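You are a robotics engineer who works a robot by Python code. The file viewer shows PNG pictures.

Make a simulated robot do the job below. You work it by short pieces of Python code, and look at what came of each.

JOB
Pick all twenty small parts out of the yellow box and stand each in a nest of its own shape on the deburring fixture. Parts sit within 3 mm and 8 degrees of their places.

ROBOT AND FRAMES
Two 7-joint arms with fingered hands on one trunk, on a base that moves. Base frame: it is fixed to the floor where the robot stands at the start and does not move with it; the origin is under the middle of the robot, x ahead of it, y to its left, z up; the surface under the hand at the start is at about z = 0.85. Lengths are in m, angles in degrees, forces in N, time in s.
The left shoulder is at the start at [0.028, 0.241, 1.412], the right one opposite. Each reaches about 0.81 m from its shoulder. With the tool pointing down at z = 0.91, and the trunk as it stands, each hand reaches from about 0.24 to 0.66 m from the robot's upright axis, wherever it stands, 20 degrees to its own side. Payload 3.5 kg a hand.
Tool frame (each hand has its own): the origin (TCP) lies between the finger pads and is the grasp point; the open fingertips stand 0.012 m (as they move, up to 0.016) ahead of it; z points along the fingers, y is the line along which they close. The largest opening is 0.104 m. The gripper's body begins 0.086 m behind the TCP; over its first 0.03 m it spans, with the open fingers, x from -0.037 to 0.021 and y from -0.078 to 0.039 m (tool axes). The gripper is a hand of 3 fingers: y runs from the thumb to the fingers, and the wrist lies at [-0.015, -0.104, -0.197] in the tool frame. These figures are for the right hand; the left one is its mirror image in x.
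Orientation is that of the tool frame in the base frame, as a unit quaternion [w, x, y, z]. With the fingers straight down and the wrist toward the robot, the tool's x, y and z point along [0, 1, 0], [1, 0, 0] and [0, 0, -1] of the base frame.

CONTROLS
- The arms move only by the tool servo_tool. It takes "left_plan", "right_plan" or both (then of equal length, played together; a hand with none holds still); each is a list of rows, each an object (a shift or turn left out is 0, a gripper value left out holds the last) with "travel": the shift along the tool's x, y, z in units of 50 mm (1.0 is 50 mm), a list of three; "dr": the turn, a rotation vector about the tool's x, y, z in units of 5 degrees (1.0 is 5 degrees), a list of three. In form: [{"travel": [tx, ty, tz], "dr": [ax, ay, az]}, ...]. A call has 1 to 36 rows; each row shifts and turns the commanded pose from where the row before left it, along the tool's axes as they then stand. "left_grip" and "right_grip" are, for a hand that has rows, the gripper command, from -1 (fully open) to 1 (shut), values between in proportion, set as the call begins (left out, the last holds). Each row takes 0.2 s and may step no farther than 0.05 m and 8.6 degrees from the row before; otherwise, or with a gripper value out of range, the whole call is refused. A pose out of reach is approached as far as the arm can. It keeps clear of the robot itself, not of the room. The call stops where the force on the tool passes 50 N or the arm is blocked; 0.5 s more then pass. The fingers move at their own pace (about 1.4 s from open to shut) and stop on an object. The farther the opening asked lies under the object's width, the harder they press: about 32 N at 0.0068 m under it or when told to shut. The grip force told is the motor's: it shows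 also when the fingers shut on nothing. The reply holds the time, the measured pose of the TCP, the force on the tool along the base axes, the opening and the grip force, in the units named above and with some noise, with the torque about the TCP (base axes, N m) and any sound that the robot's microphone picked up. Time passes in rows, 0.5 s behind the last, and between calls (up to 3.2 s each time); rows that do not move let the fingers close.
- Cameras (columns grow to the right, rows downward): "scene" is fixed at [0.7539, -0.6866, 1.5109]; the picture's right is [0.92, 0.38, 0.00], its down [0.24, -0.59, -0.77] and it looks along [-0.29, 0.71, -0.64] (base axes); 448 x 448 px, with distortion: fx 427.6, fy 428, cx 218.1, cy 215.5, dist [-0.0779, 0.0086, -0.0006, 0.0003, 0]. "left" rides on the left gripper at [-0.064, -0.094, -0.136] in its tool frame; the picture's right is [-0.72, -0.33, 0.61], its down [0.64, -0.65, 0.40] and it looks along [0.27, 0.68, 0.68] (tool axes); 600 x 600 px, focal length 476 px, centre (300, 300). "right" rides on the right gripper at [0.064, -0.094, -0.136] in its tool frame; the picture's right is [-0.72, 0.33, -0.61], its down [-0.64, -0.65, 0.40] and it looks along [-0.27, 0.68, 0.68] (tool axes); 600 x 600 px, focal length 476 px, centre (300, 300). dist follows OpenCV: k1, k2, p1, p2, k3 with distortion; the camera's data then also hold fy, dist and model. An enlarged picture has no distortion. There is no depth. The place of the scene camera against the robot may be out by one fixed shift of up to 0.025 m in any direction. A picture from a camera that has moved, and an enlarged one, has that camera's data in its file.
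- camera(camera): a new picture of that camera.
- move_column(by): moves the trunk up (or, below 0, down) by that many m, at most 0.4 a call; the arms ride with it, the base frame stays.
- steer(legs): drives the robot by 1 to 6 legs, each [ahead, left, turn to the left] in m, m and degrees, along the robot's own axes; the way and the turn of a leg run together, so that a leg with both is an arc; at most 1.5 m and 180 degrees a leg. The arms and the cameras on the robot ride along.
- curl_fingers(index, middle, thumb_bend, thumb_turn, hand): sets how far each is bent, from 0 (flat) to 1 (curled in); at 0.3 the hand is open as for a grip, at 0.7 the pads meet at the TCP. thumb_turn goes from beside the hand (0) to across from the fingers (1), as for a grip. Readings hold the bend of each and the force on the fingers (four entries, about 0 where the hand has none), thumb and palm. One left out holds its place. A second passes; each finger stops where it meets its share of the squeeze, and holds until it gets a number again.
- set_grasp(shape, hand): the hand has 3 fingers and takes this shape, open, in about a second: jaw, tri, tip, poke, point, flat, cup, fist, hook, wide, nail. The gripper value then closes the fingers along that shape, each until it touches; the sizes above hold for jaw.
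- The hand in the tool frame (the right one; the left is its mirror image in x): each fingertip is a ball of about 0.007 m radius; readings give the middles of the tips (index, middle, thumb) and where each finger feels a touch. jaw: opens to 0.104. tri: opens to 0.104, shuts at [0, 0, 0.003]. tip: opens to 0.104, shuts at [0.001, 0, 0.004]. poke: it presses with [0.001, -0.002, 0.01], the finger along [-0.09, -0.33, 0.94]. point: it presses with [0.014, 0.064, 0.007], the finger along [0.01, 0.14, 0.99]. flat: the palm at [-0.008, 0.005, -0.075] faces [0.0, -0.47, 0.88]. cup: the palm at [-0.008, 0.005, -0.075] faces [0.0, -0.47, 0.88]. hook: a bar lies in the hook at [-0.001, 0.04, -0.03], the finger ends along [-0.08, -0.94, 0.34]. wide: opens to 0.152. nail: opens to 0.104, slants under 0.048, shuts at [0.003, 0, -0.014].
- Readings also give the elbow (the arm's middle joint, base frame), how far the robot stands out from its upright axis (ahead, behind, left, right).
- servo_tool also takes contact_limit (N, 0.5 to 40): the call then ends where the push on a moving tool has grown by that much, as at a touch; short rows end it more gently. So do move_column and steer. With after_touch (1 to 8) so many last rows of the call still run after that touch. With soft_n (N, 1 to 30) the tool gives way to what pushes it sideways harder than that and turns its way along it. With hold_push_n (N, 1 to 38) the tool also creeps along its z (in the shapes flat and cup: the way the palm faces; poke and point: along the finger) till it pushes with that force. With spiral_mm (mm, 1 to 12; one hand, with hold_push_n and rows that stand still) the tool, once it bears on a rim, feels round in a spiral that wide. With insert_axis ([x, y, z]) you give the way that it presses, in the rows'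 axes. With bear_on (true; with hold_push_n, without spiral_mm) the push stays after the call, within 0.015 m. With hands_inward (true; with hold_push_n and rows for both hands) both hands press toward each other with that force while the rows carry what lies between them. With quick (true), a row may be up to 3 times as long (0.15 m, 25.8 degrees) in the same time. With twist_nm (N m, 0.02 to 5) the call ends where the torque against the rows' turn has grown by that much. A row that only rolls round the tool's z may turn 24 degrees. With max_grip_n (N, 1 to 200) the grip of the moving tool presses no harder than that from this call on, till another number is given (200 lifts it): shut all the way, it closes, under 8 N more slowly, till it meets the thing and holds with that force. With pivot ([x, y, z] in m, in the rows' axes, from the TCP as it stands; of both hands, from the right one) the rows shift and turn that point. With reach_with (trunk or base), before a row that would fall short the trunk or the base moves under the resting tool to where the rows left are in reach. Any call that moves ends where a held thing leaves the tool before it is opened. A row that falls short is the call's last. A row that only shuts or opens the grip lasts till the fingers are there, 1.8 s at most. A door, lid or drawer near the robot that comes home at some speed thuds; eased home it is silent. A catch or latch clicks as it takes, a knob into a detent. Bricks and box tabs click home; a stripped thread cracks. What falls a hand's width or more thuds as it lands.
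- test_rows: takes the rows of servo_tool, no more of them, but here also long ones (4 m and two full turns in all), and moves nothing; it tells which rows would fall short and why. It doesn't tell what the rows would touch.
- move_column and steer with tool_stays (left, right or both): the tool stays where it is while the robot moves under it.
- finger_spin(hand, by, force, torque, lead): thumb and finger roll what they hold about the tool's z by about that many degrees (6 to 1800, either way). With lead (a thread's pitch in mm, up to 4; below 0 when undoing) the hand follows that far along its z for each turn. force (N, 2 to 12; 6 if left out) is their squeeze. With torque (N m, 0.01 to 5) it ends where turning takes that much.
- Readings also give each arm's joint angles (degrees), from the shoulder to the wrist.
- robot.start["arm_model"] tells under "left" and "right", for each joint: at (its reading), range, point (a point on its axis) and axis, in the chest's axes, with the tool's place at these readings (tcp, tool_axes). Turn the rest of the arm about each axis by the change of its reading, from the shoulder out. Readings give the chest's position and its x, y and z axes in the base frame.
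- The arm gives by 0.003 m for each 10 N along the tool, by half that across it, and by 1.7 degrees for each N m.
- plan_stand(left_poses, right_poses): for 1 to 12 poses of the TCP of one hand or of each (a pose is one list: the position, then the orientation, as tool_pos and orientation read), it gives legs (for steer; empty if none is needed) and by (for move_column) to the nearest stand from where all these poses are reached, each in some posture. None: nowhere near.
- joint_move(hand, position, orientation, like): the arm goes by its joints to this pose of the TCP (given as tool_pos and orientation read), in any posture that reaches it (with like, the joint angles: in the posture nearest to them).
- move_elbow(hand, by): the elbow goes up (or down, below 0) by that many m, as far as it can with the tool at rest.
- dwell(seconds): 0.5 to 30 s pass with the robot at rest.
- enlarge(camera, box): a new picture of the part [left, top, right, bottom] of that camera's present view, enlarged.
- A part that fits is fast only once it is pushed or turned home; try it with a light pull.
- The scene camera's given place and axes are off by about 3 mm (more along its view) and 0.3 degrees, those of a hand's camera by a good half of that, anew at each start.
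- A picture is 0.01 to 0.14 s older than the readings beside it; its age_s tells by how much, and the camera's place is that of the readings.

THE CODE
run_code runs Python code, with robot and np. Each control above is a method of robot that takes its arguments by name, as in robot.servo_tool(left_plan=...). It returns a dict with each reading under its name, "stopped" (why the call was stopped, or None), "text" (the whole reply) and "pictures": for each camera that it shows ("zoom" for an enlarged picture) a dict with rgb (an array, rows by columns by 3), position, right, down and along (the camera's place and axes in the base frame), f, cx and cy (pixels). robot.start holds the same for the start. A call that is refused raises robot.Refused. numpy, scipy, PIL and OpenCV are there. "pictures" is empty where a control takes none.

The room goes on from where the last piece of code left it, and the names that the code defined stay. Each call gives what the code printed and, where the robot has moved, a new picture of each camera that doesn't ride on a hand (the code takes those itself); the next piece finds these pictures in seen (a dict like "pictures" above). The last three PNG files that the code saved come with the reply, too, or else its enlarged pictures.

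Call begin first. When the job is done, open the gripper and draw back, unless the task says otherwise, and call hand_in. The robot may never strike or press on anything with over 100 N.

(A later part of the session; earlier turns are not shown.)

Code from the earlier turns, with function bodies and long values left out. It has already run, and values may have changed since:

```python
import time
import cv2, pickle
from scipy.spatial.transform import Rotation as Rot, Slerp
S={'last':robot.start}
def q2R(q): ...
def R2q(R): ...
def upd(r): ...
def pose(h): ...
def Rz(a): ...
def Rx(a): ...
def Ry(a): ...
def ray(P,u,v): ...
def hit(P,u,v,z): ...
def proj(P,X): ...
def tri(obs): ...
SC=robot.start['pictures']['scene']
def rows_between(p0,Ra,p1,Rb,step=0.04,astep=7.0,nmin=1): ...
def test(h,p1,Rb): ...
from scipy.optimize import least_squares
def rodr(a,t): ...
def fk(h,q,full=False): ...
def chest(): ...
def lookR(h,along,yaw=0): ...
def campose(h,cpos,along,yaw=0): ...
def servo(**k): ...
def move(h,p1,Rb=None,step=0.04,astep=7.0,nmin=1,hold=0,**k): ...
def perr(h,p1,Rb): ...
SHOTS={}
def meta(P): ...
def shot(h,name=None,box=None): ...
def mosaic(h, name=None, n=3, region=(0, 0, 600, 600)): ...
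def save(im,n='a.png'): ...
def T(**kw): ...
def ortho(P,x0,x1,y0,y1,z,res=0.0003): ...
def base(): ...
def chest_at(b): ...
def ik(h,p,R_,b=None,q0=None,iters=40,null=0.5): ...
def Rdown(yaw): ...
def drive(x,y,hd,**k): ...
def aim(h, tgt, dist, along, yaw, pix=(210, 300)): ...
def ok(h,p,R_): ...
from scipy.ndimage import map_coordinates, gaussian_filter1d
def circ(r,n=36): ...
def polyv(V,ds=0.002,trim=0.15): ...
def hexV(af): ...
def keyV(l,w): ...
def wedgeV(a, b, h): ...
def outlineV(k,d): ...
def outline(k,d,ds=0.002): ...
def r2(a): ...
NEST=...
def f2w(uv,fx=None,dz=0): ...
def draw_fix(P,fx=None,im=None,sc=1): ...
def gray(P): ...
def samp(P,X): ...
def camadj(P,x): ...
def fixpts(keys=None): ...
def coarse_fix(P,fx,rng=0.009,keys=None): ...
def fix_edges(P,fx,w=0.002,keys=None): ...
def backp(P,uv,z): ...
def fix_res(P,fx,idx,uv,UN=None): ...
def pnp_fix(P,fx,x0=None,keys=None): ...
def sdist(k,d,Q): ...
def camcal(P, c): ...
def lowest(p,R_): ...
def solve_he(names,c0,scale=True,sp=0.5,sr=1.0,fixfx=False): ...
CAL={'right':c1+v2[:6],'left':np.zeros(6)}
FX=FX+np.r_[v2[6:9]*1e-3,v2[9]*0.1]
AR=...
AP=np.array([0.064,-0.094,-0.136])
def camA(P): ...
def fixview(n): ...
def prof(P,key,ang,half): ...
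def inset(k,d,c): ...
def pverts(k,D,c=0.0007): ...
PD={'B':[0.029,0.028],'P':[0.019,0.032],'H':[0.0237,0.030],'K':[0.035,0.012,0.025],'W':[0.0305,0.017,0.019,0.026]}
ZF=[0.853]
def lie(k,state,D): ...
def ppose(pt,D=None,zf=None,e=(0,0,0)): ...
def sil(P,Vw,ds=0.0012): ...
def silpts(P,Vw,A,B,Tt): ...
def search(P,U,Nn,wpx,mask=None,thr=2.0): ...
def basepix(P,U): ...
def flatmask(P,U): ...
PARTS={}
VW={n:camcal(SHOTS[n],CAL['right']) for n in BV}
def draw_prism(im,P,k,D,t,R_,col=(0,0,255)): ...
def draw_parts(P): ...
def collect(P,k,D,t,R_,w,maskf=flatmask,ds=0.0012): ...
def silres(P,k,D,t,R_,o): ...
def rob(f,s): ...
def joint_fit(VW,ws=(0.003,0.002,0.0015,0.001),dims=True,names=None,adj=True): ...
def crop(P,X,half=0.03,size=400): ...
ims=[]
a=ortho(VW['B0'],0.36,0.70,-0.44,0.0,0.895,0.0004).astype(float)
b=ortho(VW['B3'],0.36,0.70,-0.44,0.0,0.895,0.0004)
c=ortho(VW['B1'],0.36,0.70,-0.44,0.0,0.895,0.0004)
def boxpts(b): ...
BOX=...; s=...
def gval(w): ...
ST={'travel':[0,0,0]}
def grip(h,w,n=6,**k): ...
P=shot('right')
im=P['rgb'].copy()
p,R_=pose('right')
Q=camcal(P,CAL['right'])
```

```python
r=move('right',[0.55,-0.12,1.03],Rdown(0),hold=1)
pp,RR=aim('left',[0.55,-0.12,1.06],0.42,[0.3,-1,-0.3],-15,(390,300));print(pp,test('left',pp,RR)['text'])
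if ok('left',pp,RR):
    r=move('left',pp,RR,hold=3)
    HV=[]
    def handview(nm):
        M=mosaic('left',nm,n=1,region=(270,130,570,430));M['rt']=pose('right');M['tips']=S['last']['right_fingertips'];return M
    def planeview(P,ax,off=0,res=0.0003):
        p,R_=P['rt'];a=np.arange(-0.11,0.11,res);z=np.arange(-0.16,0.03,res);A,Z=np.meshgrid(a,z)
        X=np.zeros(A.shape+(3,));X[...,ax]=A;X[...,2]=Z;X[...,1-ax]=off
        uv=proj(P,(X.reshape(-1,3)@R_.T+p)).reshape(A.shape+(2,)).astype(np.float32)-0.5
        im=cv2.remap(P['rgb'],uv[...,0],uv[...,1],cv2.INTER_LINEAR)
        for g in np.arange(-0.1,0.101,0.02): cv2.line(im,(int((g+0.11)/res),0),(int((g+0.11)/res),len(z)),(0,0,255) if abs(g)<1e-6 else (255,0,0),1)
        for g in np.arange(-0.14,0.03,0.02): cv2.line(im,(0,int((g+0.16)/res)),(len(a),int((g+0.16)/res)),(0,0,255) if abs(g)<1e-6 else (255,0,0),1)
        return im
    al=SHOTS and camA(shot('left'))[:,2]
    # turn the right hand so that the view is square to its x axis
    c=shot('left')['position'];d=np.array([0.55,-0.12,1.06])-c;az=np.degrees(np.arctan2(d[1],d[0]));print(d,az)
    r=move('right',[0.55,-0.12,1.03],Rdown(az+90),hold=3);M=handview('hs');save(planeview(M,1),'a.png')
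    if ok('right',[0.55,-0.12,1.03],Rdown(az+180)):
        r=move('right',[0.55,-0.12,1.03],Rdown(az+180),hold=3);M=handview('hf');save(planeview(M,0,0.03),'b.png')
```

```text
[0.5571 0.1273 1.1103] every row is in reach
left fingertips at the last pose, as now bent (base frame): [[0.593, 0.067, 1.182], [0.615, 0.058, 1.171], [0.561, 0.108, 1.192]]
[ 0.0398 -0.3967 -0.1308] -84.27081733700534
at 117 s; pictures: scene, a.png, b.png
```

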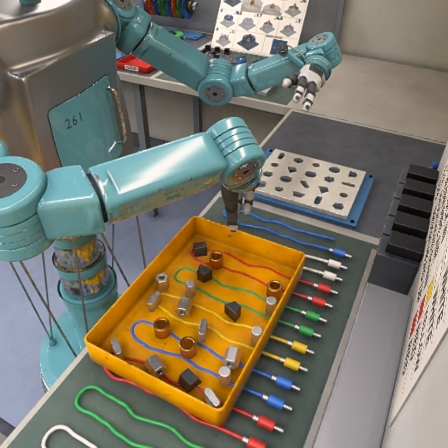

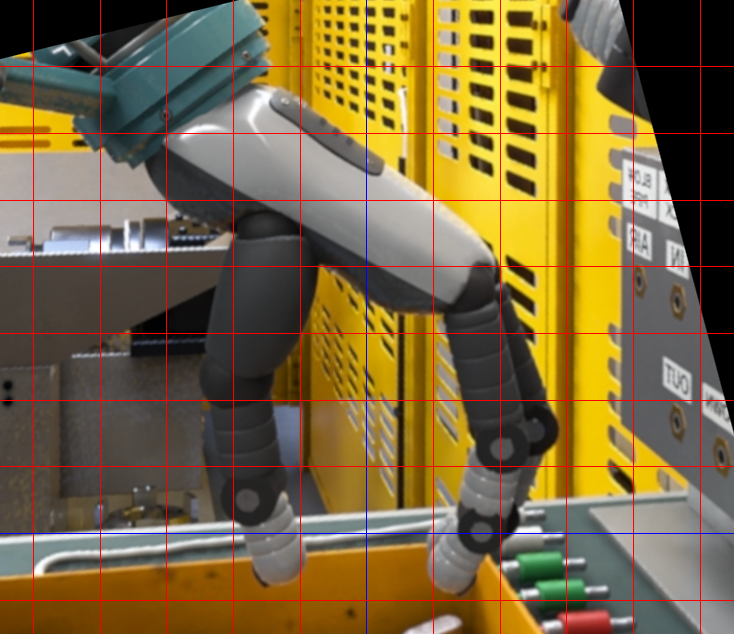

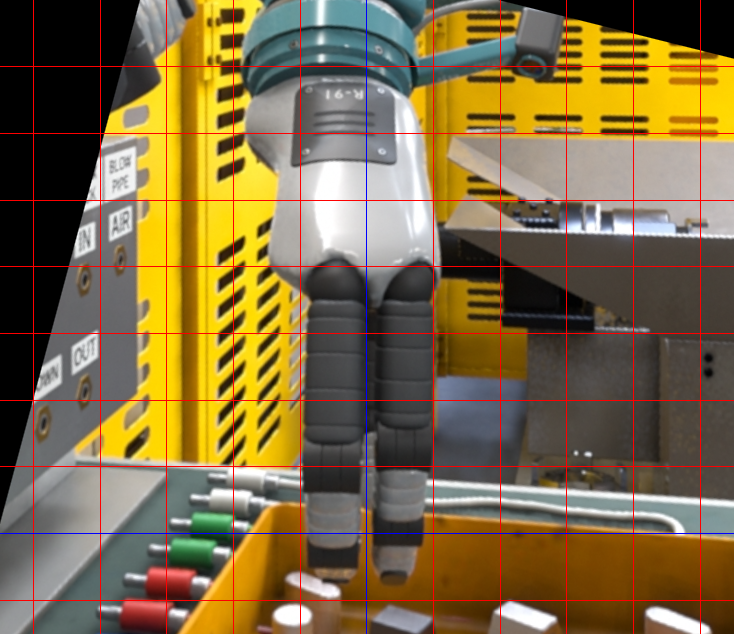

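```python
def handpts(w):
    ty=w/2+0.007;d=ty-0.025
    ch=[[(0,-ty,0.003,.0075),(0,-ty-0.010,-0.013,.0088),(0,-0.040-d*0.5,-0.05,.0115),(0,-0.028,-0.095,.015)],
        [(0.006,ty,0.004,.0075),(0.007,ty+0.009,-0.006,.0082),(0.009,0.042+d*0.7,-0.03,.0088),(0.012,0.034,-0.078,.0095)],
        [(-0.011,ty,0.004,.0075),(-0.011,ty+0.012,-0.009,.0082),(-0.010,0.050+d*0.7,-0.036,.0088),(-0.010,0.036,-0.08,.0095)],
        [(-0.015,0.022,-0.085,.015),(-0.018,-0.045,-0.12,.02),(-0.015,-0.07,-0.15,.036),(-0.015,-0.104,-0.197,.055)],[(0.008,0.022,-0.085,.015),(0.0,-0.045,-0.12,.02)],[(0.02,-0.075,-0.14,.008),(0.064,-0.094,-0.145,.02)]]
    o=[]
    for c in ch:
        c=np.array(c)
        for a,b in zip(c[:-1],c[1:]): o.append(a+(b-a)*np.linspace(0,1,6)[:,None])
    o=np.vstack(o);return o[:,:3],o[:,3]
def prism_d(k,t,R_,X):
    D=PD[k];L_=(X-t)@R_;a=sdist(k,D[:-1],L_[:,:2]);b=np.abs(L_[:,2])-D[-1]/2
    return np.where((a>0)&(b>0),np.hypot(a,b),np.maximum(a,b))
def wall_d(X):
    l=np.abs((X[:,:2]-BOX[:2])@r2(BOX[3]))-(BOX[4:6]/2-0.002);a=np.abs(np.where((l>0).all(1),np.linalg.norm(l,axis=1),l.max(1)))-0.002;b=X[:,2]-BOX[2]
    return np.where((a>0)&(b>0),np.hypot(a,b),np.maximum(a,b))
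def clear_box(n,p,R_,w,ups=(0,0.01,0.02,0.035),others=None,det=False):
    X,rad=handpts(w);X=X@R_.T+p;X=np.vstack([X+[0,0,u] for u in ups]);rad=np.tile(rad,len(ups));o={'wall':(wall_d(X)-rad).min()}
    for m,pt in PARTS.items():
        if m==n or pt.get('done') or (others is not None and m not in others): continue
        if np.linalg.norm(pt['xy']-p[:2])<0.15: o[m]=(prism_d(pt['k'],*ppose(pt),X)-rad).min()
    k=min(o,key=o.get);return (o[k]*1000,k) if det else o[k]*1000
def nestpose(key,k=None):
    n=NEST[key];t=f2w(n['uv'])[0];t[2]=FX[2]-0.010+PD[n['k']][-1]/2;return t,Rz(FX[3]+n['a'])
def clear_fix(key,p,R_,w,filled,det=False):
    X,rad=handpts(w);X=X@R_.T+p;X=np.vstack([X+[0,0,u] for u in(0,0.01)]);rad=np.tile(rad,2);o={None:0.05}
    for q in filled:
        if q!=key and abs(q[0]-key[0])<2 and abs(q[1]-key[1])<2: o[q]=(prism_d(NEST[q]['k'],*nestpose(q),X)-rad).min()
    k=min(o,key=o.get);return (o[k]*1000,k) if det else o[k]*1000
GW={'B':0.0285,'P':0.018,'H':0.0245,'K':0.013,'W':0.020}   # opening when gripped
GH={'B':0.0205,'P':0.022,'H':0.022,'K':0.0195,'W':0.0205}  # tip centre above the part's bottom
GO={'B':(-0.002,-0.0008),'P':(-0.002,-0.001),'H':(-0.002,0),'K':(-0.002,0),'W':(-0.002,0)}
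def grasp_pose(k,t,yaw,R_=None):
    R_=Rdown(yaw) if R_ is None else R_
    c=np.array([t[0],t[1],t[2]-PD[k][-1]/2+GH[k]]);return c-R_@[GO[k][0],-GO[k][1],0.0035],R_
def yaws_for(k,a,lo=-60,hi=150):
    if k in'BP': return list(range(lo,hi+1,15))
    st={'H':60,'K':180,'W':180}[k];a0=a if k=='H' else a+90
    return [round(y,1) for y in a0%st+st*np.arange(-6,7) if lo<=y<=hi]
for n,pt in PARTS.items():
    if pt['st']!='up':continue
    k=pt['k'];t,_=ppose(pt)
    print(n,' '.join('%d:%d%s'%((y,)+(lambda c:(c[0],'' if c[0]>4 else '('+c[1]+')'))(clear_box(n,*grasp_pose(k,t,y),GW[k]+0.011,det=True))) for y in yaws_for(k,pt['a'])))
print()
for q,n in NEST.items():
    k=n['k'];t,_=nestpose(q)
    print(q,k,' '.join('%d:%d%s'%((y,)+(lambda c:(c[0],'' if c[0]>2 or k in'BP' else str(c[1])))(clear_fix(q,*grasp_pose(k,t,y),GW[k]+0.007,list(NEST),det=True))) for y in yaws_for(k,n['a']+FX[3],-20,135)))
```

```text
B1 -60:-1(W2) -45:3(W2) -30:3(W1) -15:6 0:12 15:13 30:6 45:1(W2) 60:-2(W2) 75:-3(W2) 90:-3(W2) 105:0(W2) 120:2(W1) 135:1(W1) 150:2(W1)
B2 -60:-10(wall) -45:-9(wall) -30:-10(wall) -15:-9(wall) 0:-9(wall) 15:-10(wall) 30:-8(wall) 45:-10(wall) 60:-6(wall) 75:0(P1) 90:-7(P1) 105:-7(P1) 120:-3(P1) 135:-9(wall) 150:-10(wall)
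B3 -60:13 -45:7 -30:5 -15:5 0:3(B4) 15:8 30:14 45:7 60:3(H2) 75:6 90:2(H2) 105:7 120:9 135:9 150:7
B4 -60:5 -45:2(W4) -30:8 -15:6 0:8 15:7 30:0(K2) 45:-7(K2) 60:-8(K2) 75:-6(K2) 90:-8(K2) 105:-3(K2) 120:3(W4) 135:7 150:5
P1 -60:-9(wall) -45:-10(wall) -30:-9(wall) -15:-9(wall) 0:-9(wall) 15:-9(wall) 30:-10(wall) 45:-9(wall) 60:-10(wall) 75:-7(B2) 90:-7(B2) 105:-6(B2) 120:-9(wall) 135:-9(wall) 150:-9(wall)
P2 -60:-10(wall) -45:-9(wall) -30:-9(wall) -15:-8(wall) 0:-7(wall) 15:-9(wall) 30:-9(wall) 45:-8(wall) 60:-9(wall) 75:-7(wall) 90:1(wall) 105:-4(wall) 120:-10(wall) 135:-9(wall) 150:-7(wall)
P3 -60:-9(wall) -45:-10(wall) -30:-10(wall) -15:-9(wall) 0:-10(wall) 15:-9(wall) 30:-10(wall) 45:-9(wall) 60:-6(H3) 75:-6(H3) 90:-6(H3) 105:-6(H3) 120:-7(H3) 135:-6(wall) 150:-11(wall)
P4 -60:-4(H2) -45:-4(H2) -30:0(H2) -15:5 0:9 15:8 30:5 45:0(W2) 60:0(W2) 75:0(W2) 90:-2(H2) 105:-3(H2) 120:-2(H2) 135:1(H2) 150:7
H1 -52:-11(wall) 7:-8(wall) 67:0(wall) 127:-10(wall)
K1 -5:-7(wall)
K2 16:18
K3 51:-6(wall)
K4 56:-10(wall)
W2 75:-5(B1)
W3 62:20

(0, 0) B -20:0 -5:0 10:-2 25:1 40:5 55:-1 70:-2 85:-3 100:-4 115:-2 130:5
(0, 1) H 25:0(1, 1) 85:1(0, 0)
(0, 2) P -20:1 -5:0 10:0 25:0 40:0 55:1 70:0 85:3 100:0 115:1 130:6
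(0, 3) K -4:3
(1, 0) P -20:2 -5:1 10:1 25:0 40:1 55:2 70:0 85:2 100:0 115:2 130:6
(1, 1) B -20:0 -5:-2 10:0 25:-1 40:3 55:0 70:-7 85:0 100:-6 115:0 130:6
(1, 2) W 25:0(2, 2)
(1, 3) H 10:0(2, 3) 70:6 130:10
(2, 0) W 85:0(2, 1)
(2, 1) K 40:0(3, 1)
(2, 2) B -20:-3 -5:-1 10:-4 25:-1 40:7 55:2 70:0 85:0 100:-2 115:1 130:9
(2, 3) P -20:0 -5:2 10:0 25:2 40:6 55:10 70:5 85:3 100:3 115:7 130:8
(3, 0) K -4:2
(3, 1) W 25:3
(3, 2) H 10:-2(4, 2) 70:-2(3, 3) 130:5
(3, 3) B -20:0 -5:0 10:0 25:0 40:3 55:8 70:1 85:-2 100:0 115:4 130:9
(4, 0) H -19:10 40:10 100:0(4, 1)
(4, 1) P -20:9 -5:5 10:3 25:9 40:12 55:10 70:6 85:3 100:2 115:7 130:11
(4, 2) K 85:1(4, 3)
(4, 3) W -4:2
at 117 s; pictures: none, as the robot has not moved
```

```python
CMD={};NC={}
def resync(h): CMD[h]=pose(h);NC[h]=1
def go(h,p1,Rb=None,step=0.04,astep=7.0,nmin=1,hold=2,learn=True,**k):
    p0,Ra=CMD[h];p1=np.array(p1,float)
    if Rb is None: Rb=Ra
    rows=rows_between(p0,Ra,p1,Rb,step,astep,nmin)+[ST]*hold
    while rows:
        r=servo(**{h+'_plan':rows[:36]},**k);rows=rows[36:]
        if r['stopped']: resync(h);return r
    pm,Rm=pose(h);e=pm-p1;er=Rot.from_matrix(Rm@Rb.T).as_rotvec()
    if np.linalg.norm(e)>0.005 or np.linalg.norm(er)>0.025:
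        print('  pose error',(e*1000).round(1),np.degrees(er).round(1));r['off']=True
    if learn and not r.get('off') and np.linalg.norm(p1-p0)>0.008:
        NC[h]=min(NC[h]+1,5);K=1/NC[h];CMD[h]=(p1+K*e,Rot.from_rotvec(K*er).as_matrix()@Rb)
    else: CMD[h]=(p1,Rb)
    return r
def rel(h,d,dR=None,**k):
    p0,Ra=CMD[h];return go(h,p0+np.array(d),Ra if dR is None else dR@Ra,learn=False,**k)
def stand(x,y,hd):
    assert x<=0.115
    r=drive(x,y,hd);r=upd(robot.dwell(seconds=0.6));resync('left');resync('right');return r
def bframe(p,R_=None):
    b=base();return Rz(b[2])@np.array(p)+[b[0],b[1],0],(None if R_ is None else Rz(b[2])@R_)
def brief(r,h='right'):
    print(' pos',r[h+'_tool_pos'],'F',r.get(h+'_mean force',r[h+'_wrist_force']),'w',r[h+'_width'],'grip',r[h+'_finger_force'],'ff',r[h+'_finger forces'],'tips',r[h+'_fingertips'])
    for l in r['text'].split('\n'):
        if 'sound' in l or 'heard' in l: print(l)
resync('left');resync('right')
r=go('left',*bframe([0.42,0.33,1.12],Rdown(-10)));print(r['left_joint angles'],r['left_elbow'],r['stands out'])
n='B3';pt=PARTS[n];t,_=ppose(pt);pg,Rg=grasp_pose('B',t,30);print(pg,ik('right',pg,Rg),ik('right',pg+[0,0,0.1],Rg))
r=go('right',pg+[0,0,0.13],Rg,right_grip=gval(0.042))
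r=go('right',pg+[0,0,0.03],Rg,hold=3);brief(r);print(r['right_joint angles'],r['right_elbow'])
P=mosaic('right',None,n=2,region=(40,270,370,600));Q=camcal(P,CAL['right']);save(draw_parts(Q))
```

```text
[34.6, 57.7, -2.0, 128.8, 64.0, -98.9, 26.5] [0.2199, 0.4459, 1.136] [0.561, 0.24, 0.573, 0.448]
[ 0.4698 -0.2879  0.877 ] (array([  9.9237,  51.7556, -26.4408, 122.0795,  40.1715, -59.3904,  12.9478]), np.float64(9.415404412906122e-17), np.float64(21.920476880186555)) (array([ 24.0265,  61.4455, -27.6604, 132.274 ,  52.2518, -68.9432,  22.2169]), np.float64(2.877049980451862e-16), np.float64(11.726011457777304))
 pos [0.4694, -0.2877, 0.9054] F [0.01, -0.19, -0.26] w 0.0402 grip 0.0 ff [0.0, 0.0, 0.0, 0.0, 0.0, 0.1] tips [[0.0054, 0.0284, 0.0046], [-0.011, 0.0275, 0.0046], [-0.0003, -0.0282, 0.0027]]
[69.9, 70.3, -96.3, 125.7, 37.8, -41.8, 45.7] [0.238, -0.5653, 1.2014]
at 123 s; pictures: scene, a.png
```

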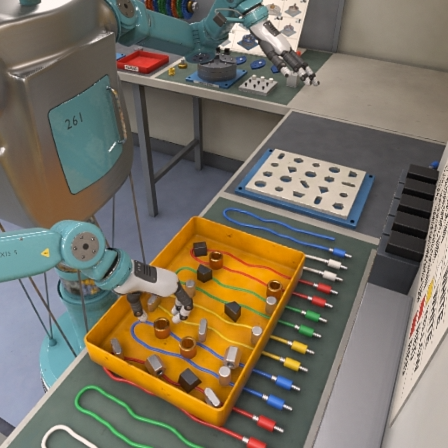

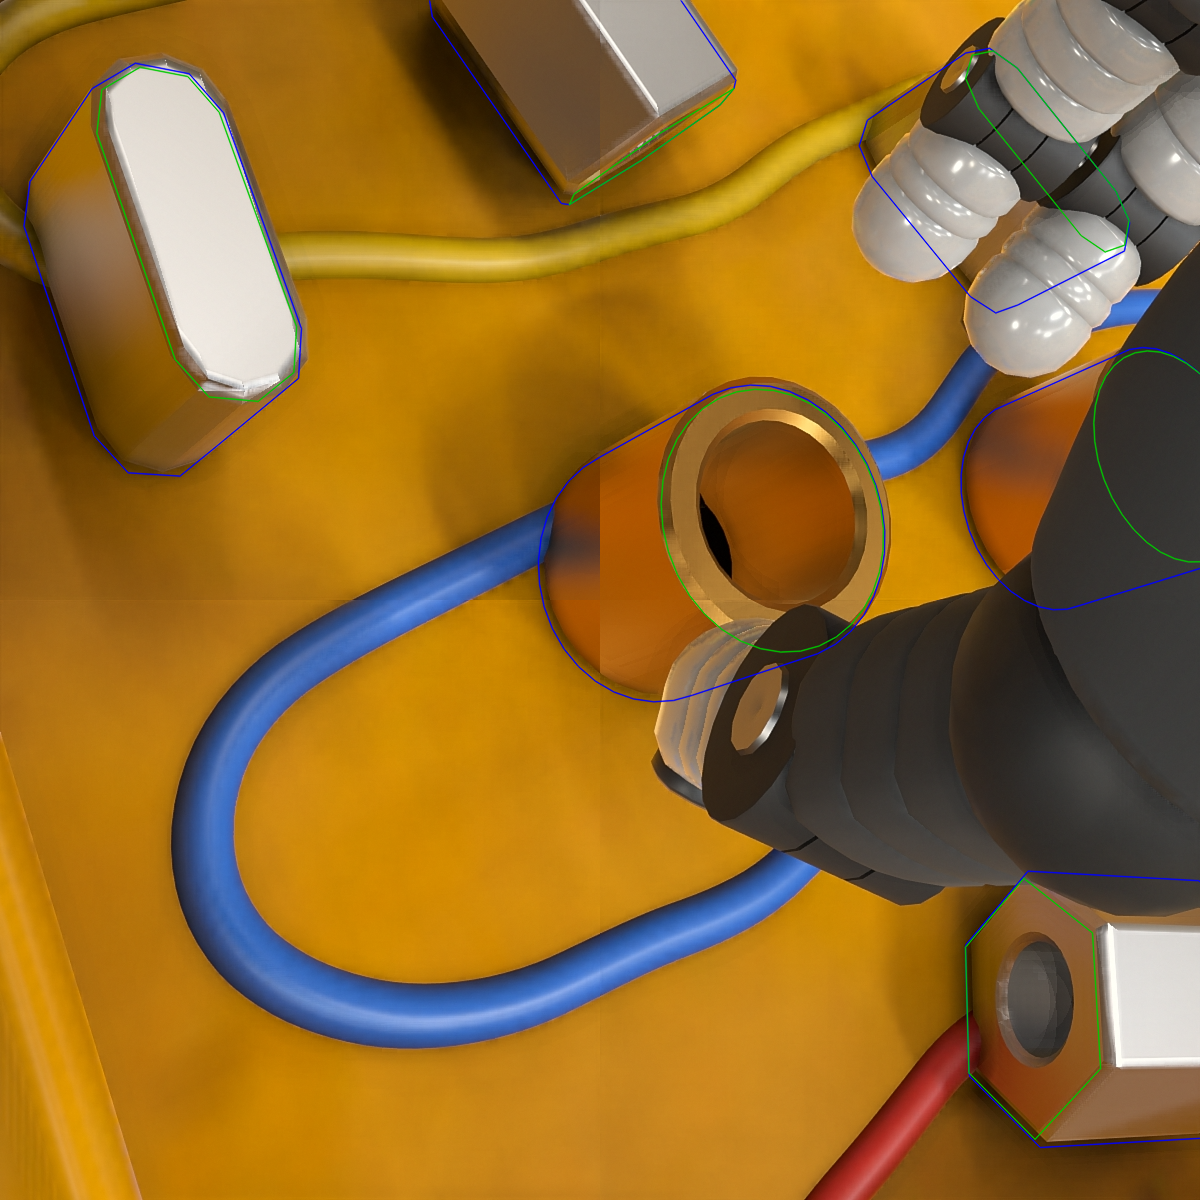

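```python
r=go('right',pg,Rg,step=0.008,hold=2,contact_limit=5);brief(r)
r=servo(right_plan=[ST]*7,right_grip=gval(0.012),max_grip_n=12);brief(r)
P0=shot('right',None,[190,310,370,490])
r=rel('right',[0,0,0.02],step=0.008);brief(r)
r=rel('right',[0,0,0.08],step=0.025,hold=3);brief(r);print(r['text'])
P1=shot('right',None,[190,310,370,490])
def dr(P,k,t,R_):
    im=P['rgb'].copy();draw_prism(im,P,k,PD[k],t,R_);return im
Q0=camcal(P0,CAL['right']);Q1=camcal(P1,CAL['right'])
save(np.hstack([dr(Q0,'B',t,np.eye(3)),dr(Q1,'B',t+[0,0,0.1],np.eye(3))]))
```

```text
pos [0.469, -0.2885, 0.876] F [-0.33, 0.26, 0.03] w 0.0402 grip 0.1 ff [0.0, 0.1, 0.1, 0.0, 0.1, 0.1] tips [[0.0054, 0.0284, 0.0046], [-0.011, 0.0275, 0.0046], [-0.0003, -0.0282, 0.0027]]
 pos [0.4691, -0.2885, 0.8759] F [-0.03, 0.05, 0.07] w 0.0257 grip 8.6 ff [3.9, 3.5, 0.0, 0.0, 7.0, 0.0] tips [[0.0056, 0.0193, 0.0038], [-0.0114, 0.02, 0.0044], [-0.0002, -0.0189, 0.0013]]
 pos [0.4694, -0.2888, 0.8961] F [0.01, -0.3, -0.78] w 0.025 grip 12.2 ff [5.9, 3.8, 0.1, 0.0, 9.7, 0.0] tips [[0.007, 0.0194, 0.004], [-0.0111, 0.0194, 0.0047], [-0.0002, -0.0189, 0.0013]]
 pos [0.4682, -0.2884, 0.9768] F [0.01, 0.03, -0.79] w 0.025 grip 11.5 ff [5.9, 3.9, 0.0, 0.0, 9.8, 0.1] tips [[0.007, 0.0194, 0.004], [-0.0111, 0.0194, 0.0047], [-0.0002, -0.0189, 0.0013]]
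t: 129.7
left_tool_pos: [0.4892, 0.2791, 1.1183]
left_orientation: [0.001, 0.767, 0.642, 0.0]
left_wrist_force: [-0.6, -0.7, 0.7]
left_mean force: [0.19, 0.1, -0.02]
left_ft_torque: [0.02, 0.01, -0.06]
left_width: 0.0
left_finger_force: 0.0
left_shape: flat
left_bend: [0.0, 0.0, 0.7, 0.0]
left_finger forces: [0.1, 0.0, 0.0, 0.0, 0.0, 0.1]
left_fingertips: [[-0.012, 0.0956, -0.0252], [0.011, 0.1063, -0.0187], [-0.0402, 0.0567, -0.0471]]
left_joint angles: [34.8, 57.7, -1.9, 128.8, 64.2, -99.1, 26.5]
left_elbow: [0.2209, 0.4442, 1.1317]
right_tool_pos: [0.4682, -0.2884, 0.9768]
right_orientation: [0.0, 0.499, 0.867, -0.002]
right_wrist_force: [-0.1, 0.3, -0.5]
right_mean force: [0.01, 0.03, -0.79]
right_ft_torque: [0.01, -0.03, 0.06]
right_width: 0.025
right_finger_force: 11.5
right_shape: jaw
right_bend: [0.61, 0.61, 0.6, 1.0]
right_finger forces: [5.9, 3.9, 0.0, 0.0, 9.8, 0.1]
right_fingertips: [[0.007, 0.0194, 0.004], [-0.0111, 0.0194, 0.0047], [-0.0002, -0.0189, 0.0013]]
right_touch: [[0.0048, 0.0153, 0.0044], [-0.0077, 0.015, 0.0023], [0.0007, -0.0128, 0.0033]]
right_joint angles: [77.2, 74.6, -90.2, 132.5, 52.0, -49.7, 39.3]
right_elbow: [0.2262, -0.5752, 1.2273]
right joints allow a turn about the tool's z of: [120.0, -210.0]
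trunk travel left (down, up): [-0.357, 0.397]
robot x, y, heading: [0.069, -0.0527, 0.2]
stands out: [0.541, 0.24, 0.573, 0.587]
chest position: [0.0977, -0.0517, 1.2619]
chest axes: [[0.9962, 0.0059, -0.0867], [-0.006, 1.0, 0.0], [0.0867, 0.0005, 0.9962]]
at 130 s; pictures: scene, a.png
```

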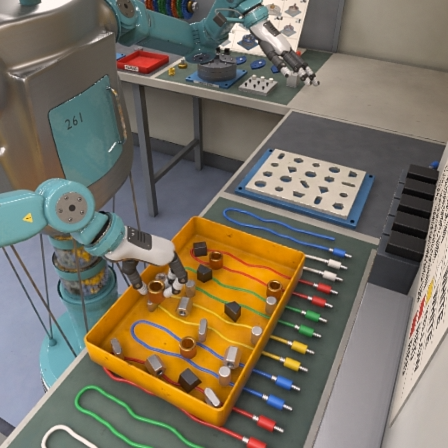

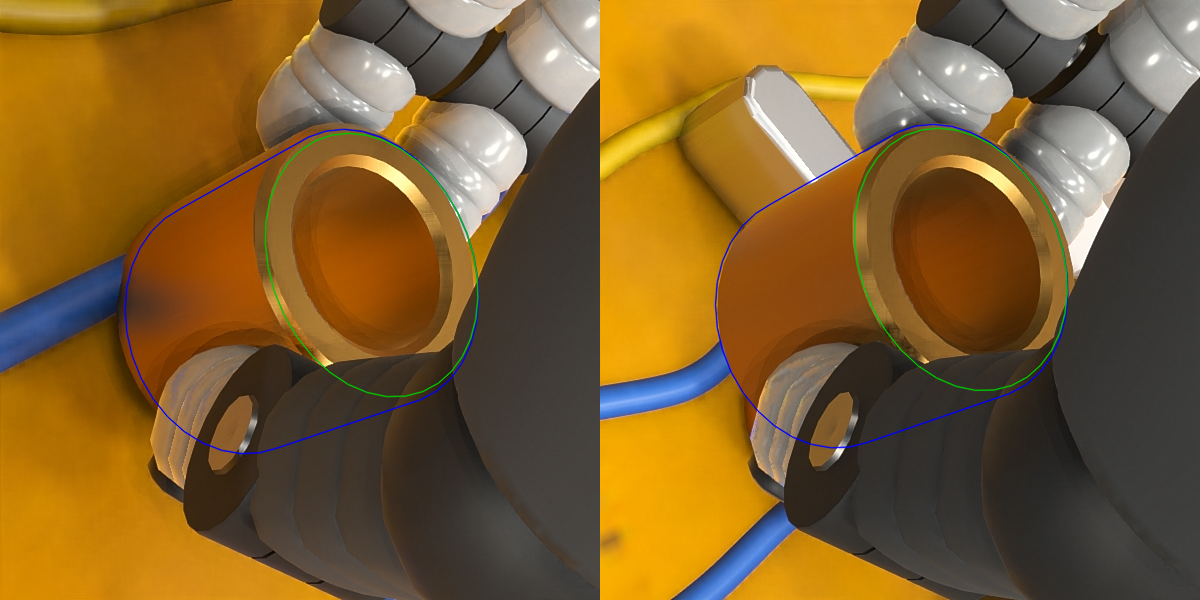

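```python
from scipy.interpolate import RegularGridInterpolator
gx=np.arange(0.30,0.76,0.05);gy=np.arange(-0.50,0.16,0.06);gw=np.arange(-90,181,18)
t0=time.time();TB=np.zeros((len(gx),len(gy),len(gw)))
for i,x in enumerate(gx):
    for j,y in enumerate(gy):
        for l,w in enumerate(gw):
            q,e,m=ik('right',[x,y,0.88],Rdown(w),b=(0,0,0),iters=22)
            if m>0: m=min(m,ik('right',[x,y,0.98],Rdown(w),b=(0,0,0),q0=q,iters=14)[2])
            TB[i,j,l]=max(m,-30)
print(time.time()-t0)
TI=RegularGridInterpolator((gx,gy,gw),TB,bounds_error=False,fill_value=-50)
def best_stand(xy,yaw,keep=True):
    B_=np.array([[x,y,h] for x in np.arange(-0.02,0.106,0.025) for y in np.arange(-0.25,0.251,0.025) for h in range(-30,56,5)]+[list(base())])
    d=np.array(xy[:2])-B_[:,:2];c,s=np.cos(np.radians(B_[:,2])),np.sin(np.radians(B_[:,2]))
    m=TI(np.c_[c*d[:,0]+s*d[:,1],-s*d[:,0]+c*d[:,1],yaw-B_[:,2]])
    cost=np.minimum(m,32)-8*np.linalg.norm(B_[:,:2]-base()[:2],axis=1)-0.03*np.abs(B_[:,2]-base()[2])-0.03*np.abs(B_[:,2])
    cost[-1]+=4*keep;i=cost.argmax();return B_[i],m[i],i==len(B_)-1
for q,y in [((0,0),40),((4,3),-5),((4,2),85),((0,3),-5),((3,3),130),((4,0),40)]: print(q,best_stand(nestpose(q)[0],y))
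r=upd(robot.move_elbow(hand='left',by=-0.12));print(r['left_joint angles'],r['left_elbow'],r['stands out'],r['stopped'])
def toolcam(P):
    Q=dict(P);Q['position']=AP.copy();Q['right'],Q['down'],Q['along']=AR.T;return camcal(Q,CAL['right'])
def thumbmask(tips):
    tp=np.array(tips[2]);ty=-tp[1];d=ty-0.025
    c=np.array([(0,-ty,tp[2]+0.001,.0075),(0,-ty-0.0085,-0.013,.0098),(0,-0.040-d*0.5,-0.05,.0115),(0,-0.031,-0.07,.016),(0,-0.028,-0.095,.0155)])
    o=np.vstack([a+(b-a)*np.linspace(0,1,12)[:,None] for a,b in zip(c[:-1],c[1:])]);return o
def occl(P,o,U):
    uv=proj(P,o[:,:3]);rr=o[:,3]*P['f']/((o[:,:3]-P['position'])@P['along'])*1.06
    return (np.linalg.norm(U[:,None]-uv[None],axis=2)-rr).min(1)>0
def fit6(views,k,t0,R0_,st=(1,1,0.6),sr=(1.5,1.5,3),ws=(0.003,0.0015,0.0008,0.0006),ds=0.0006):
    # views: list of (P,maskf); prior on shift (mm) and turn (deg) in the frame of the pictures
    v=np.zeros(6);D=PD[k];pw=1/np.r_[st,sr]
    f=lambda v:(t0+v[:3]*1e-3,Rot.from_rotvec(np.radians(v[3:])).as_matrix()@R0_)
    for w in ws:
        ob=[(P,collect(P,k,D,*f(v),w,mf,ds)) for P,mf in views];ob=[(P,o) for P,o in ob if o is not None]
        res=lambda d:np.concatenate([rob(silres(P,k,D,*f(v+d),o),max(0.12,w*200))*0.6 for P,o in ob]+[(v+d)*pw])
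        v=v+least_squares(res,np.zeros(6),max_nfev=25).x
    fr=[silres(P,k,D,*f(v),o) for P,o in ob]
    return f(v)+(v,[(len(x),round(float(np.mean(np.abs(x)<0.2)),2)) for x in fr])
def inhand(P,k,t0,R0_,**kw):
    gray(P);Q=toolcam(P);o=thumbmask(S['last']['right_fingertips'])
    t,R_,v,inf=fit6([(Q,lambda P,U:occl(P,o,U))],k,t0,R0_,**kw)
    im=dr(Q,k,t,R_);return t,R_,v,inf,im
tI=Rg.T@(ppose(PARTS['B3'])[0]-pg);RI=Rg.T
a=inhand(P0,'B',tI,RI);b=inhand(P1,'B',tI,RI);print(tI*1000,a[2:4],b[2:4])
im=b[4];Q=toolcam(P1);yy,xx=np.mgrid[0:600:6,0:600:6];U=np.c_[xx.ravel(),yy.ravel()];m=~occl(Q,thumbmask(S['last']['right_fingertips']),U)
for x,y in U[m]: im[y:y+2,x:x+2]=(255,0,255)
save(np.hstack([a[4],im]))
```

```text
77.98856949806213
(0, 0) (array([0.005, 0.175, 0.   ]), np.float64(31.894500448753007), np.False_)
(4, 3) (array([ 0.005,  0.25 , 35.   ]), np.float64(26.7339867265785), np.False_)
(4, 2) (array([ 0.105,  0.15 , 30.   ]), np.float64(36.772831705510065), np.False_)
(0, 3) (array([-0.02 ,  0.225, 10.   ]), np.float64(14.136949068794454), np.False_)
(3, 3) (array([ 0.105,  0.175, 55.   ]), np.float64(32.010061765511686), np.False_)
(4, 0) (array([ 0.08 , -0.025, 30.   ]), np.float64(32.97389902378838), np.False_)
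[35.9, 40.2, 7.1, 128.8, 53.6, -115.2, 16.4] [0.2567, 0.3881, 1.0795] [0.54, 0.24, 0.512, 0.587] None
[-2.    0.8  10.25] (array([ 0.1414,  1.9754, -1.0068,  0.3796, -0.0744, -1.0911]), [(107, 0.79)]) (array([ 0.3339,  1.3066, -2.2255,  1.1454,  0.2224, -0.3461]), [(128, 0.91)])
at 131 s; pictures: scene, a.png
```

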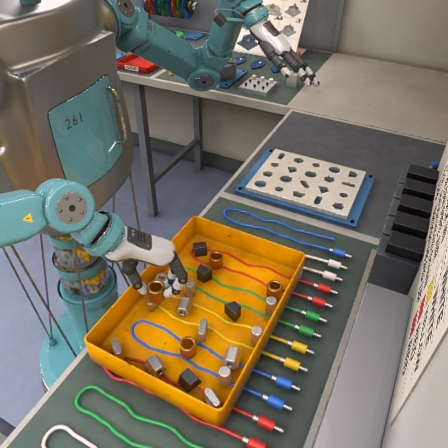

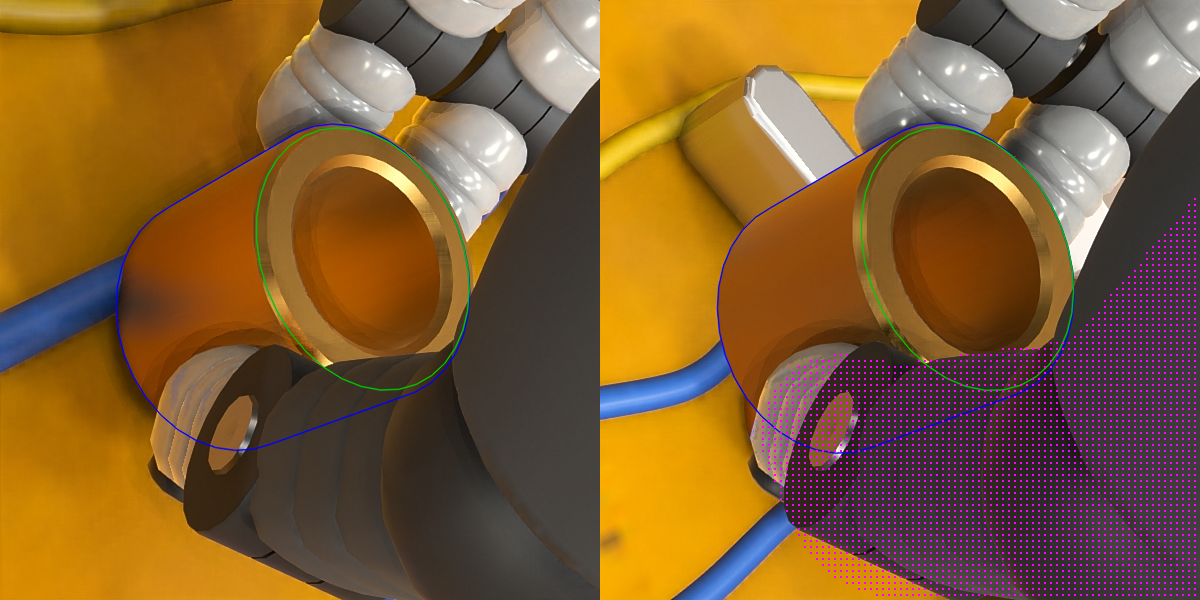

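```python
def thumbmask(tips):
    tp=np.array(tips[2]);ty=-tp[1];d=ty-0.025
    c=np.array([(0,-ty,tp[2]+0.0015,.0082),(0,-ty-0.0085,-0.013,.0098),(0,-0.040-d*0.5,-0.05,.0115),(0,-0.030,-0.07,.017),(0,-0.0265,-0.09,.0185)])
    return np.vstack([a+(b-a)*np.linspace(0,1,12)[:,None] for a,b in zip(c[:-1],c[1:])])
Z=shot('scene',None,[232,112,382,262]);gray(Z)
# start from the plate's corners
cw=f2w(np.array([[-1,-1],[1,-1],[1,1],[-1,1]])*[0.134,0.108]);cu=np.array([[45,211],[346,304],[405,171],[133,104]],float)
s=least_squares(lambda x:np.r_[(proj(camadj(Z,np.r_[x,0,0,0]*1e-3),cw)-cu).ravel(),x*0.02],np.zeros(3));x0=np.r_[s.x*1e-3,0,0,0];print(s.x,s.fun.round(1))
tiles=[shot('scene',None,[x,y,x+75,y+75]) for x,y in[(240,140),(295,150)]]
UN=fixpts()[:2];x=x0
for w in(0.003,0.002,0.0015):
    ob=[(T_,)+fix_edges(camadj(T_,x),FX,w) for T_ in tiles if gray(T_) is not None]
    s=least_squares(lambda d:np.concatenate([fix_res(camadj(T_,x+d*1e-3),FX,i_,u_,UN) for T_,i_,u_ in ob]+[(x+d*1e-3)[3:]*100]),np.zeros(6),loss='cauchy',f_scale=0.3);x=x+s.x*1e-3
    print(x*1000,len(s.fun),np.median(np.abs(s.fun)))
SCX=x
def sceneshot(X,size=75):
    uv=proj(camadj(SC,SCX),X)[0];b=np.round(uv-size/2).astype(int);b=np.clip(b,0,448-size)
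    return camadj(shot('scene',None,[b[0],b[1],b[0]+size,b[1]+size]),SCX)
save(np.hstack([draw_fix(camadj(T_,x)) for T_ in tiles]),'a.png')
r=rel('right',[0,0,0.03])
b,m,same=best_stand(nestpose((0,0))[0],40);r=stand(*b);print(base());brief(r)
tN,RN=nestpose((0,0));ph,Rh=grasp_pose('B',tN,40)
r=go('right',ph+[0,0,0.07],Rh);r=go('right',ph+[0,0,0.017],Rh,step=0.02,hold=3);brief(r)
P=mosaic('right',None,n=2,region=(0,180,420,600));Z=sceneshot(tN+[0,0,0.017])
save(draw_fix(camcal(P,CAL['right'])),'b.png');save(dr(Z,'B',tN+[0,0,0.017],np.eye(3)),'c.png')
```

```text
[-11.5351  -3.3181   1.8521] [-0.7  3.   1.  -2.3 -0.5 -0.   0.1 -0.5 -0.2 -0.1  0. ]
[-10.5109 -11.1847  14.4149  -4.7593  -0.1783  -0.4404] 52 0.28083606605686284
[ -9.0031  -5.0237  21.1167 -11.6626   0.0848   0.8448] 54 0.24599703131178538
[ -9.475   -5.7381  21.0073 -11.0058  -0.5994   0.6927] 52 0.224469515060842
[0.0006 0.1783 0.5   ]
 pos [0.4042, -0.0599, 1.0057] F [-0.04, 0.05, -0.91] w 0.0235 grip 12.0 ff [6.3, 3.4, 0.0, 0.0, 9.3, 0.0] tips [[0.0058, 0.0185, 0.0049], [-0.0111, 0.0194, 0.0047], [0.0, -0.0195, 0.003]]
 pos [0.4953, 0.2095, 0.9033] F [0.21, 0.01, -0.89] w 0.0244 grip 11.8 ff [6.6, 3.9, 0.0, 0.0, 9.7, 0.0] tips [[0.0068, 0.0182, 0.0029], [-0.0111, 0.0194, 0.0047], [-0.0013, -0.0179, 0.0029]]
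at 139 s; pictures: scene, a.png, b.png, c.png
```

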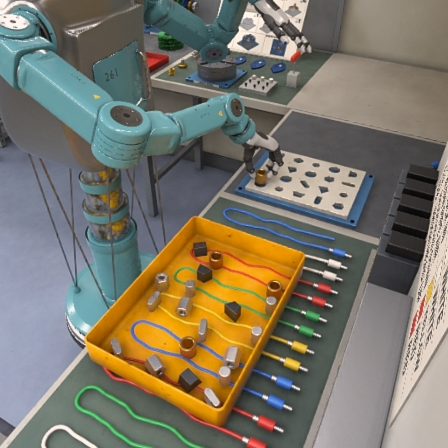

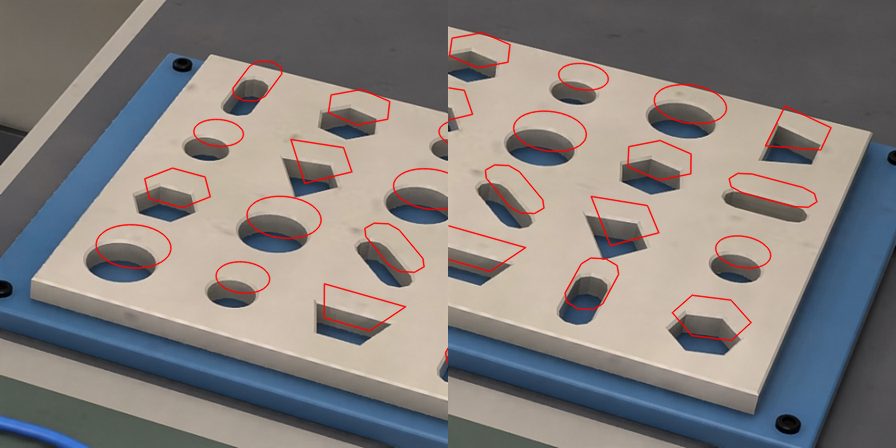

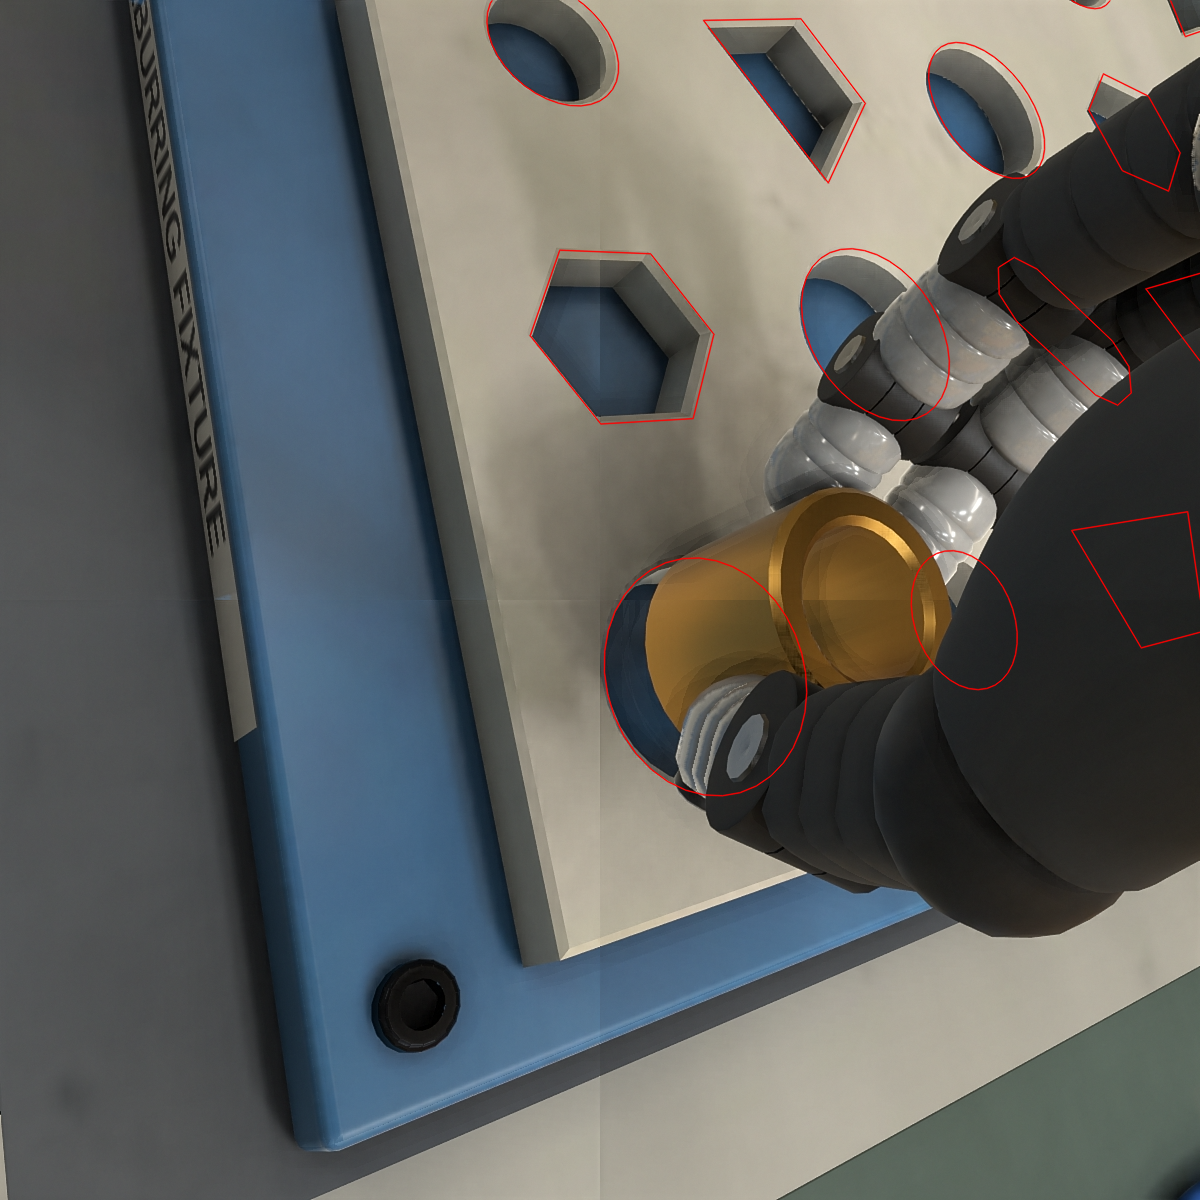

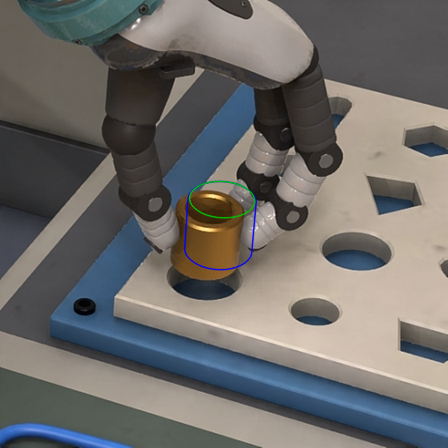

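```python
def lum_edges(P,fx,wpx):
    U,N,I=fixpts();X=f2w(U,fx);u=proj(P,X);Tn=proj(P,f2w(U+np.c_[-N[:,1],N[:,0]]*1e-3,fx))-u;Nn=np.c_[Tn[:,1],-Tn[:,0]];Nn/=np.linalg.norm(Nn,axis=1)[:,None]
    Nn*=np.sign(((proj(P,f2w(U+N*1e-3,fx))-u)*Nn).sum(1))[:,None]
    s=np.arange(wpx+3,-wpx,-0.25);Y=u[:,None]+Nn[:,None]*s[None,:,None]-0.5;l=map_coordinates(gray(P)[...,0],[Y[...,1],Y[...,0]],order=1,cval=np.nan)
    idx=[];E=[]
    for m in range(len(U)):
        a=l[m]
        if np.isnan(a).any():continue
        ref=a[:8].mean()
        if ref<110 or a[:8].std()>0.02*ref:continue
        k=np.argmax(a<0.9*ref)
        if k<8:continue
        g=-np.gradient(a);j=k-3+np.argmax(g[k-3:k+4]);idx.append(m);E.append(u[m]+Nn[m]*s[j])
    idx=np.array(idx);return X[idx],Nn[idx],np.array(E)
x=x0.copy()
for w in(6,4,3,2.5):
    ob=[(T_,)+lum_edges(camadj(T_,x),FX,w) for T_ in tiles]
    s=least_squares(lambda d:np.concatenate([((proj(camadj(T_,x+d*1e-3),X)-E)*Nn).sum(1) for T_,X,Nn,E in ob]+[(x+d*1e-3)[3:]*200]),np.zeros(6),loss='cauchy',f_scale=0.6);x=x+s.x*1e-3
    print(x*1000,len(s.fun),np.median(np.abs(s.fun)))
SCX=x
Z=sceneshot(tN+[0,0,0.017]);gray(Z)
save(np.hstack([draw_fix(camadj(T_,x)) for T_ in tiles]+[dr(Z,'B',tN+[0,0,0.017],np.eye(3))]),'a.png')
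```

```text
[-11.7465  -8.8049  10.9695  -0.979   -1.2909  -1.4647] 33 0.4548786007372061
[-11.9198  -6.9219  10.758   -1.3397  -0.7339  -2.065 ] 55 0.4928932365581833
[-11.4143  -5.5428  10.4328  -1.1383  -0.5999  -1.7245] 56 0.31623368102788263
[-10.9414  -2.2664  13.7289  -4.2496  -0.9934  -1.1684] 65 0.6143809343183008
at 139 s; pictures: a.png
```

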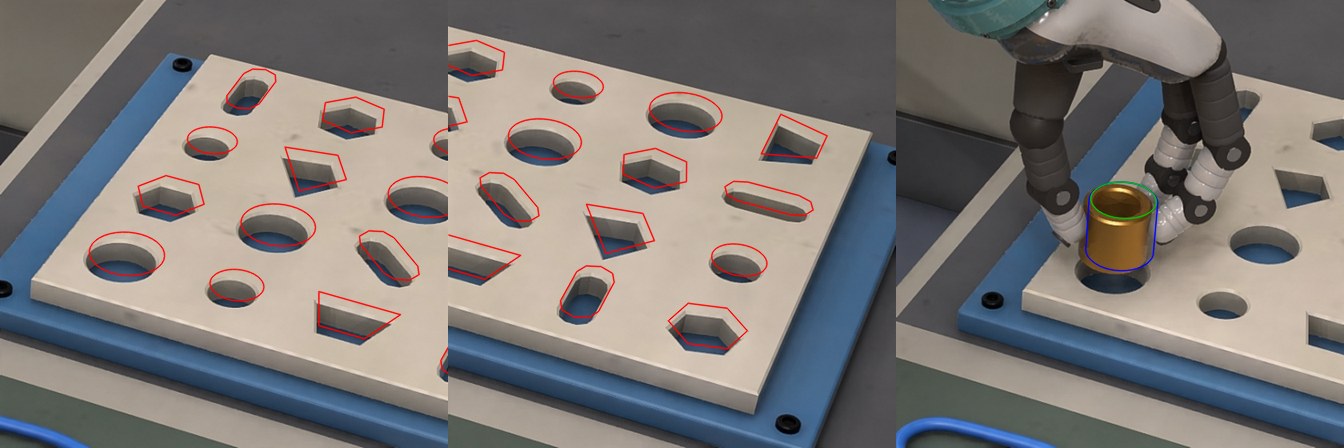

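```python
cl=[(0,0,(32,279)),(0,3,(209,55)),(1,1,(311,396)),(1,2,(423,132))]
s=least_squares(lambda x:np.r_[np.concatenate([proj(camadj(tiles[i],np.r_[x,0,0,0]*1e-3),cw[j])[0]-u for i,j,u in cl]),x*0.05],np.zeros(3));x=np.r_[s.x*1e-3,0,0,0];print(s.x,s.fun.round(1))
for w in(5,4,3,2.5):
    ob=[(T_,)+lum_edges(camadj(T_,x),FX,w) for T_ in tiles]
    s=least_squares(lambda d:np.concatenate([((proj(camadj(T_,x+d*1e-3),X)-E)*Nn).sum(1) for T_,X,Nn,E in ob]+[(x+d*1e-3)[3:]*200]),np.zeros(6),loss='cauchy',f_scale=0.6);x=x+s.x*1e-3
    print(x*1000,len(s.fun),np.median(np.abs(s.fun)))
SCX=x
Z=sceneshot(tN+[0,0,0.017]);gray(Z)
save(np.hstack([draw_fix(camadj(T_,x)) for T_ in tiles]+[dr(Z,'B',tN+[0,0,0.017],np.eye(3))]),'a.png')
```

```text
[-8.4994  1.5239 10.1666] [-0.9 -0.4  2.3 -1.1 -2.5  0.1  1.7  1.4 -0.4  0.1  0.5]
[-11.5916   0.3464   6.508    2.3555   0.4249  -3.2597] 739 0.6946978748017558
[-11.84     0.2408   7.012    2.0657   0.1278  -3.3621] 738 0.7139783424210171
[-11.4335   0.5328   6.6064   2.1547   0.4911  -3.1014] 561 0.32404535819107977
[-11.1781   0.7371   6.684    1.9902   0.6014  -2.892 ] 500 0.25653447583882505
at 139 s; pictures: a.png
```

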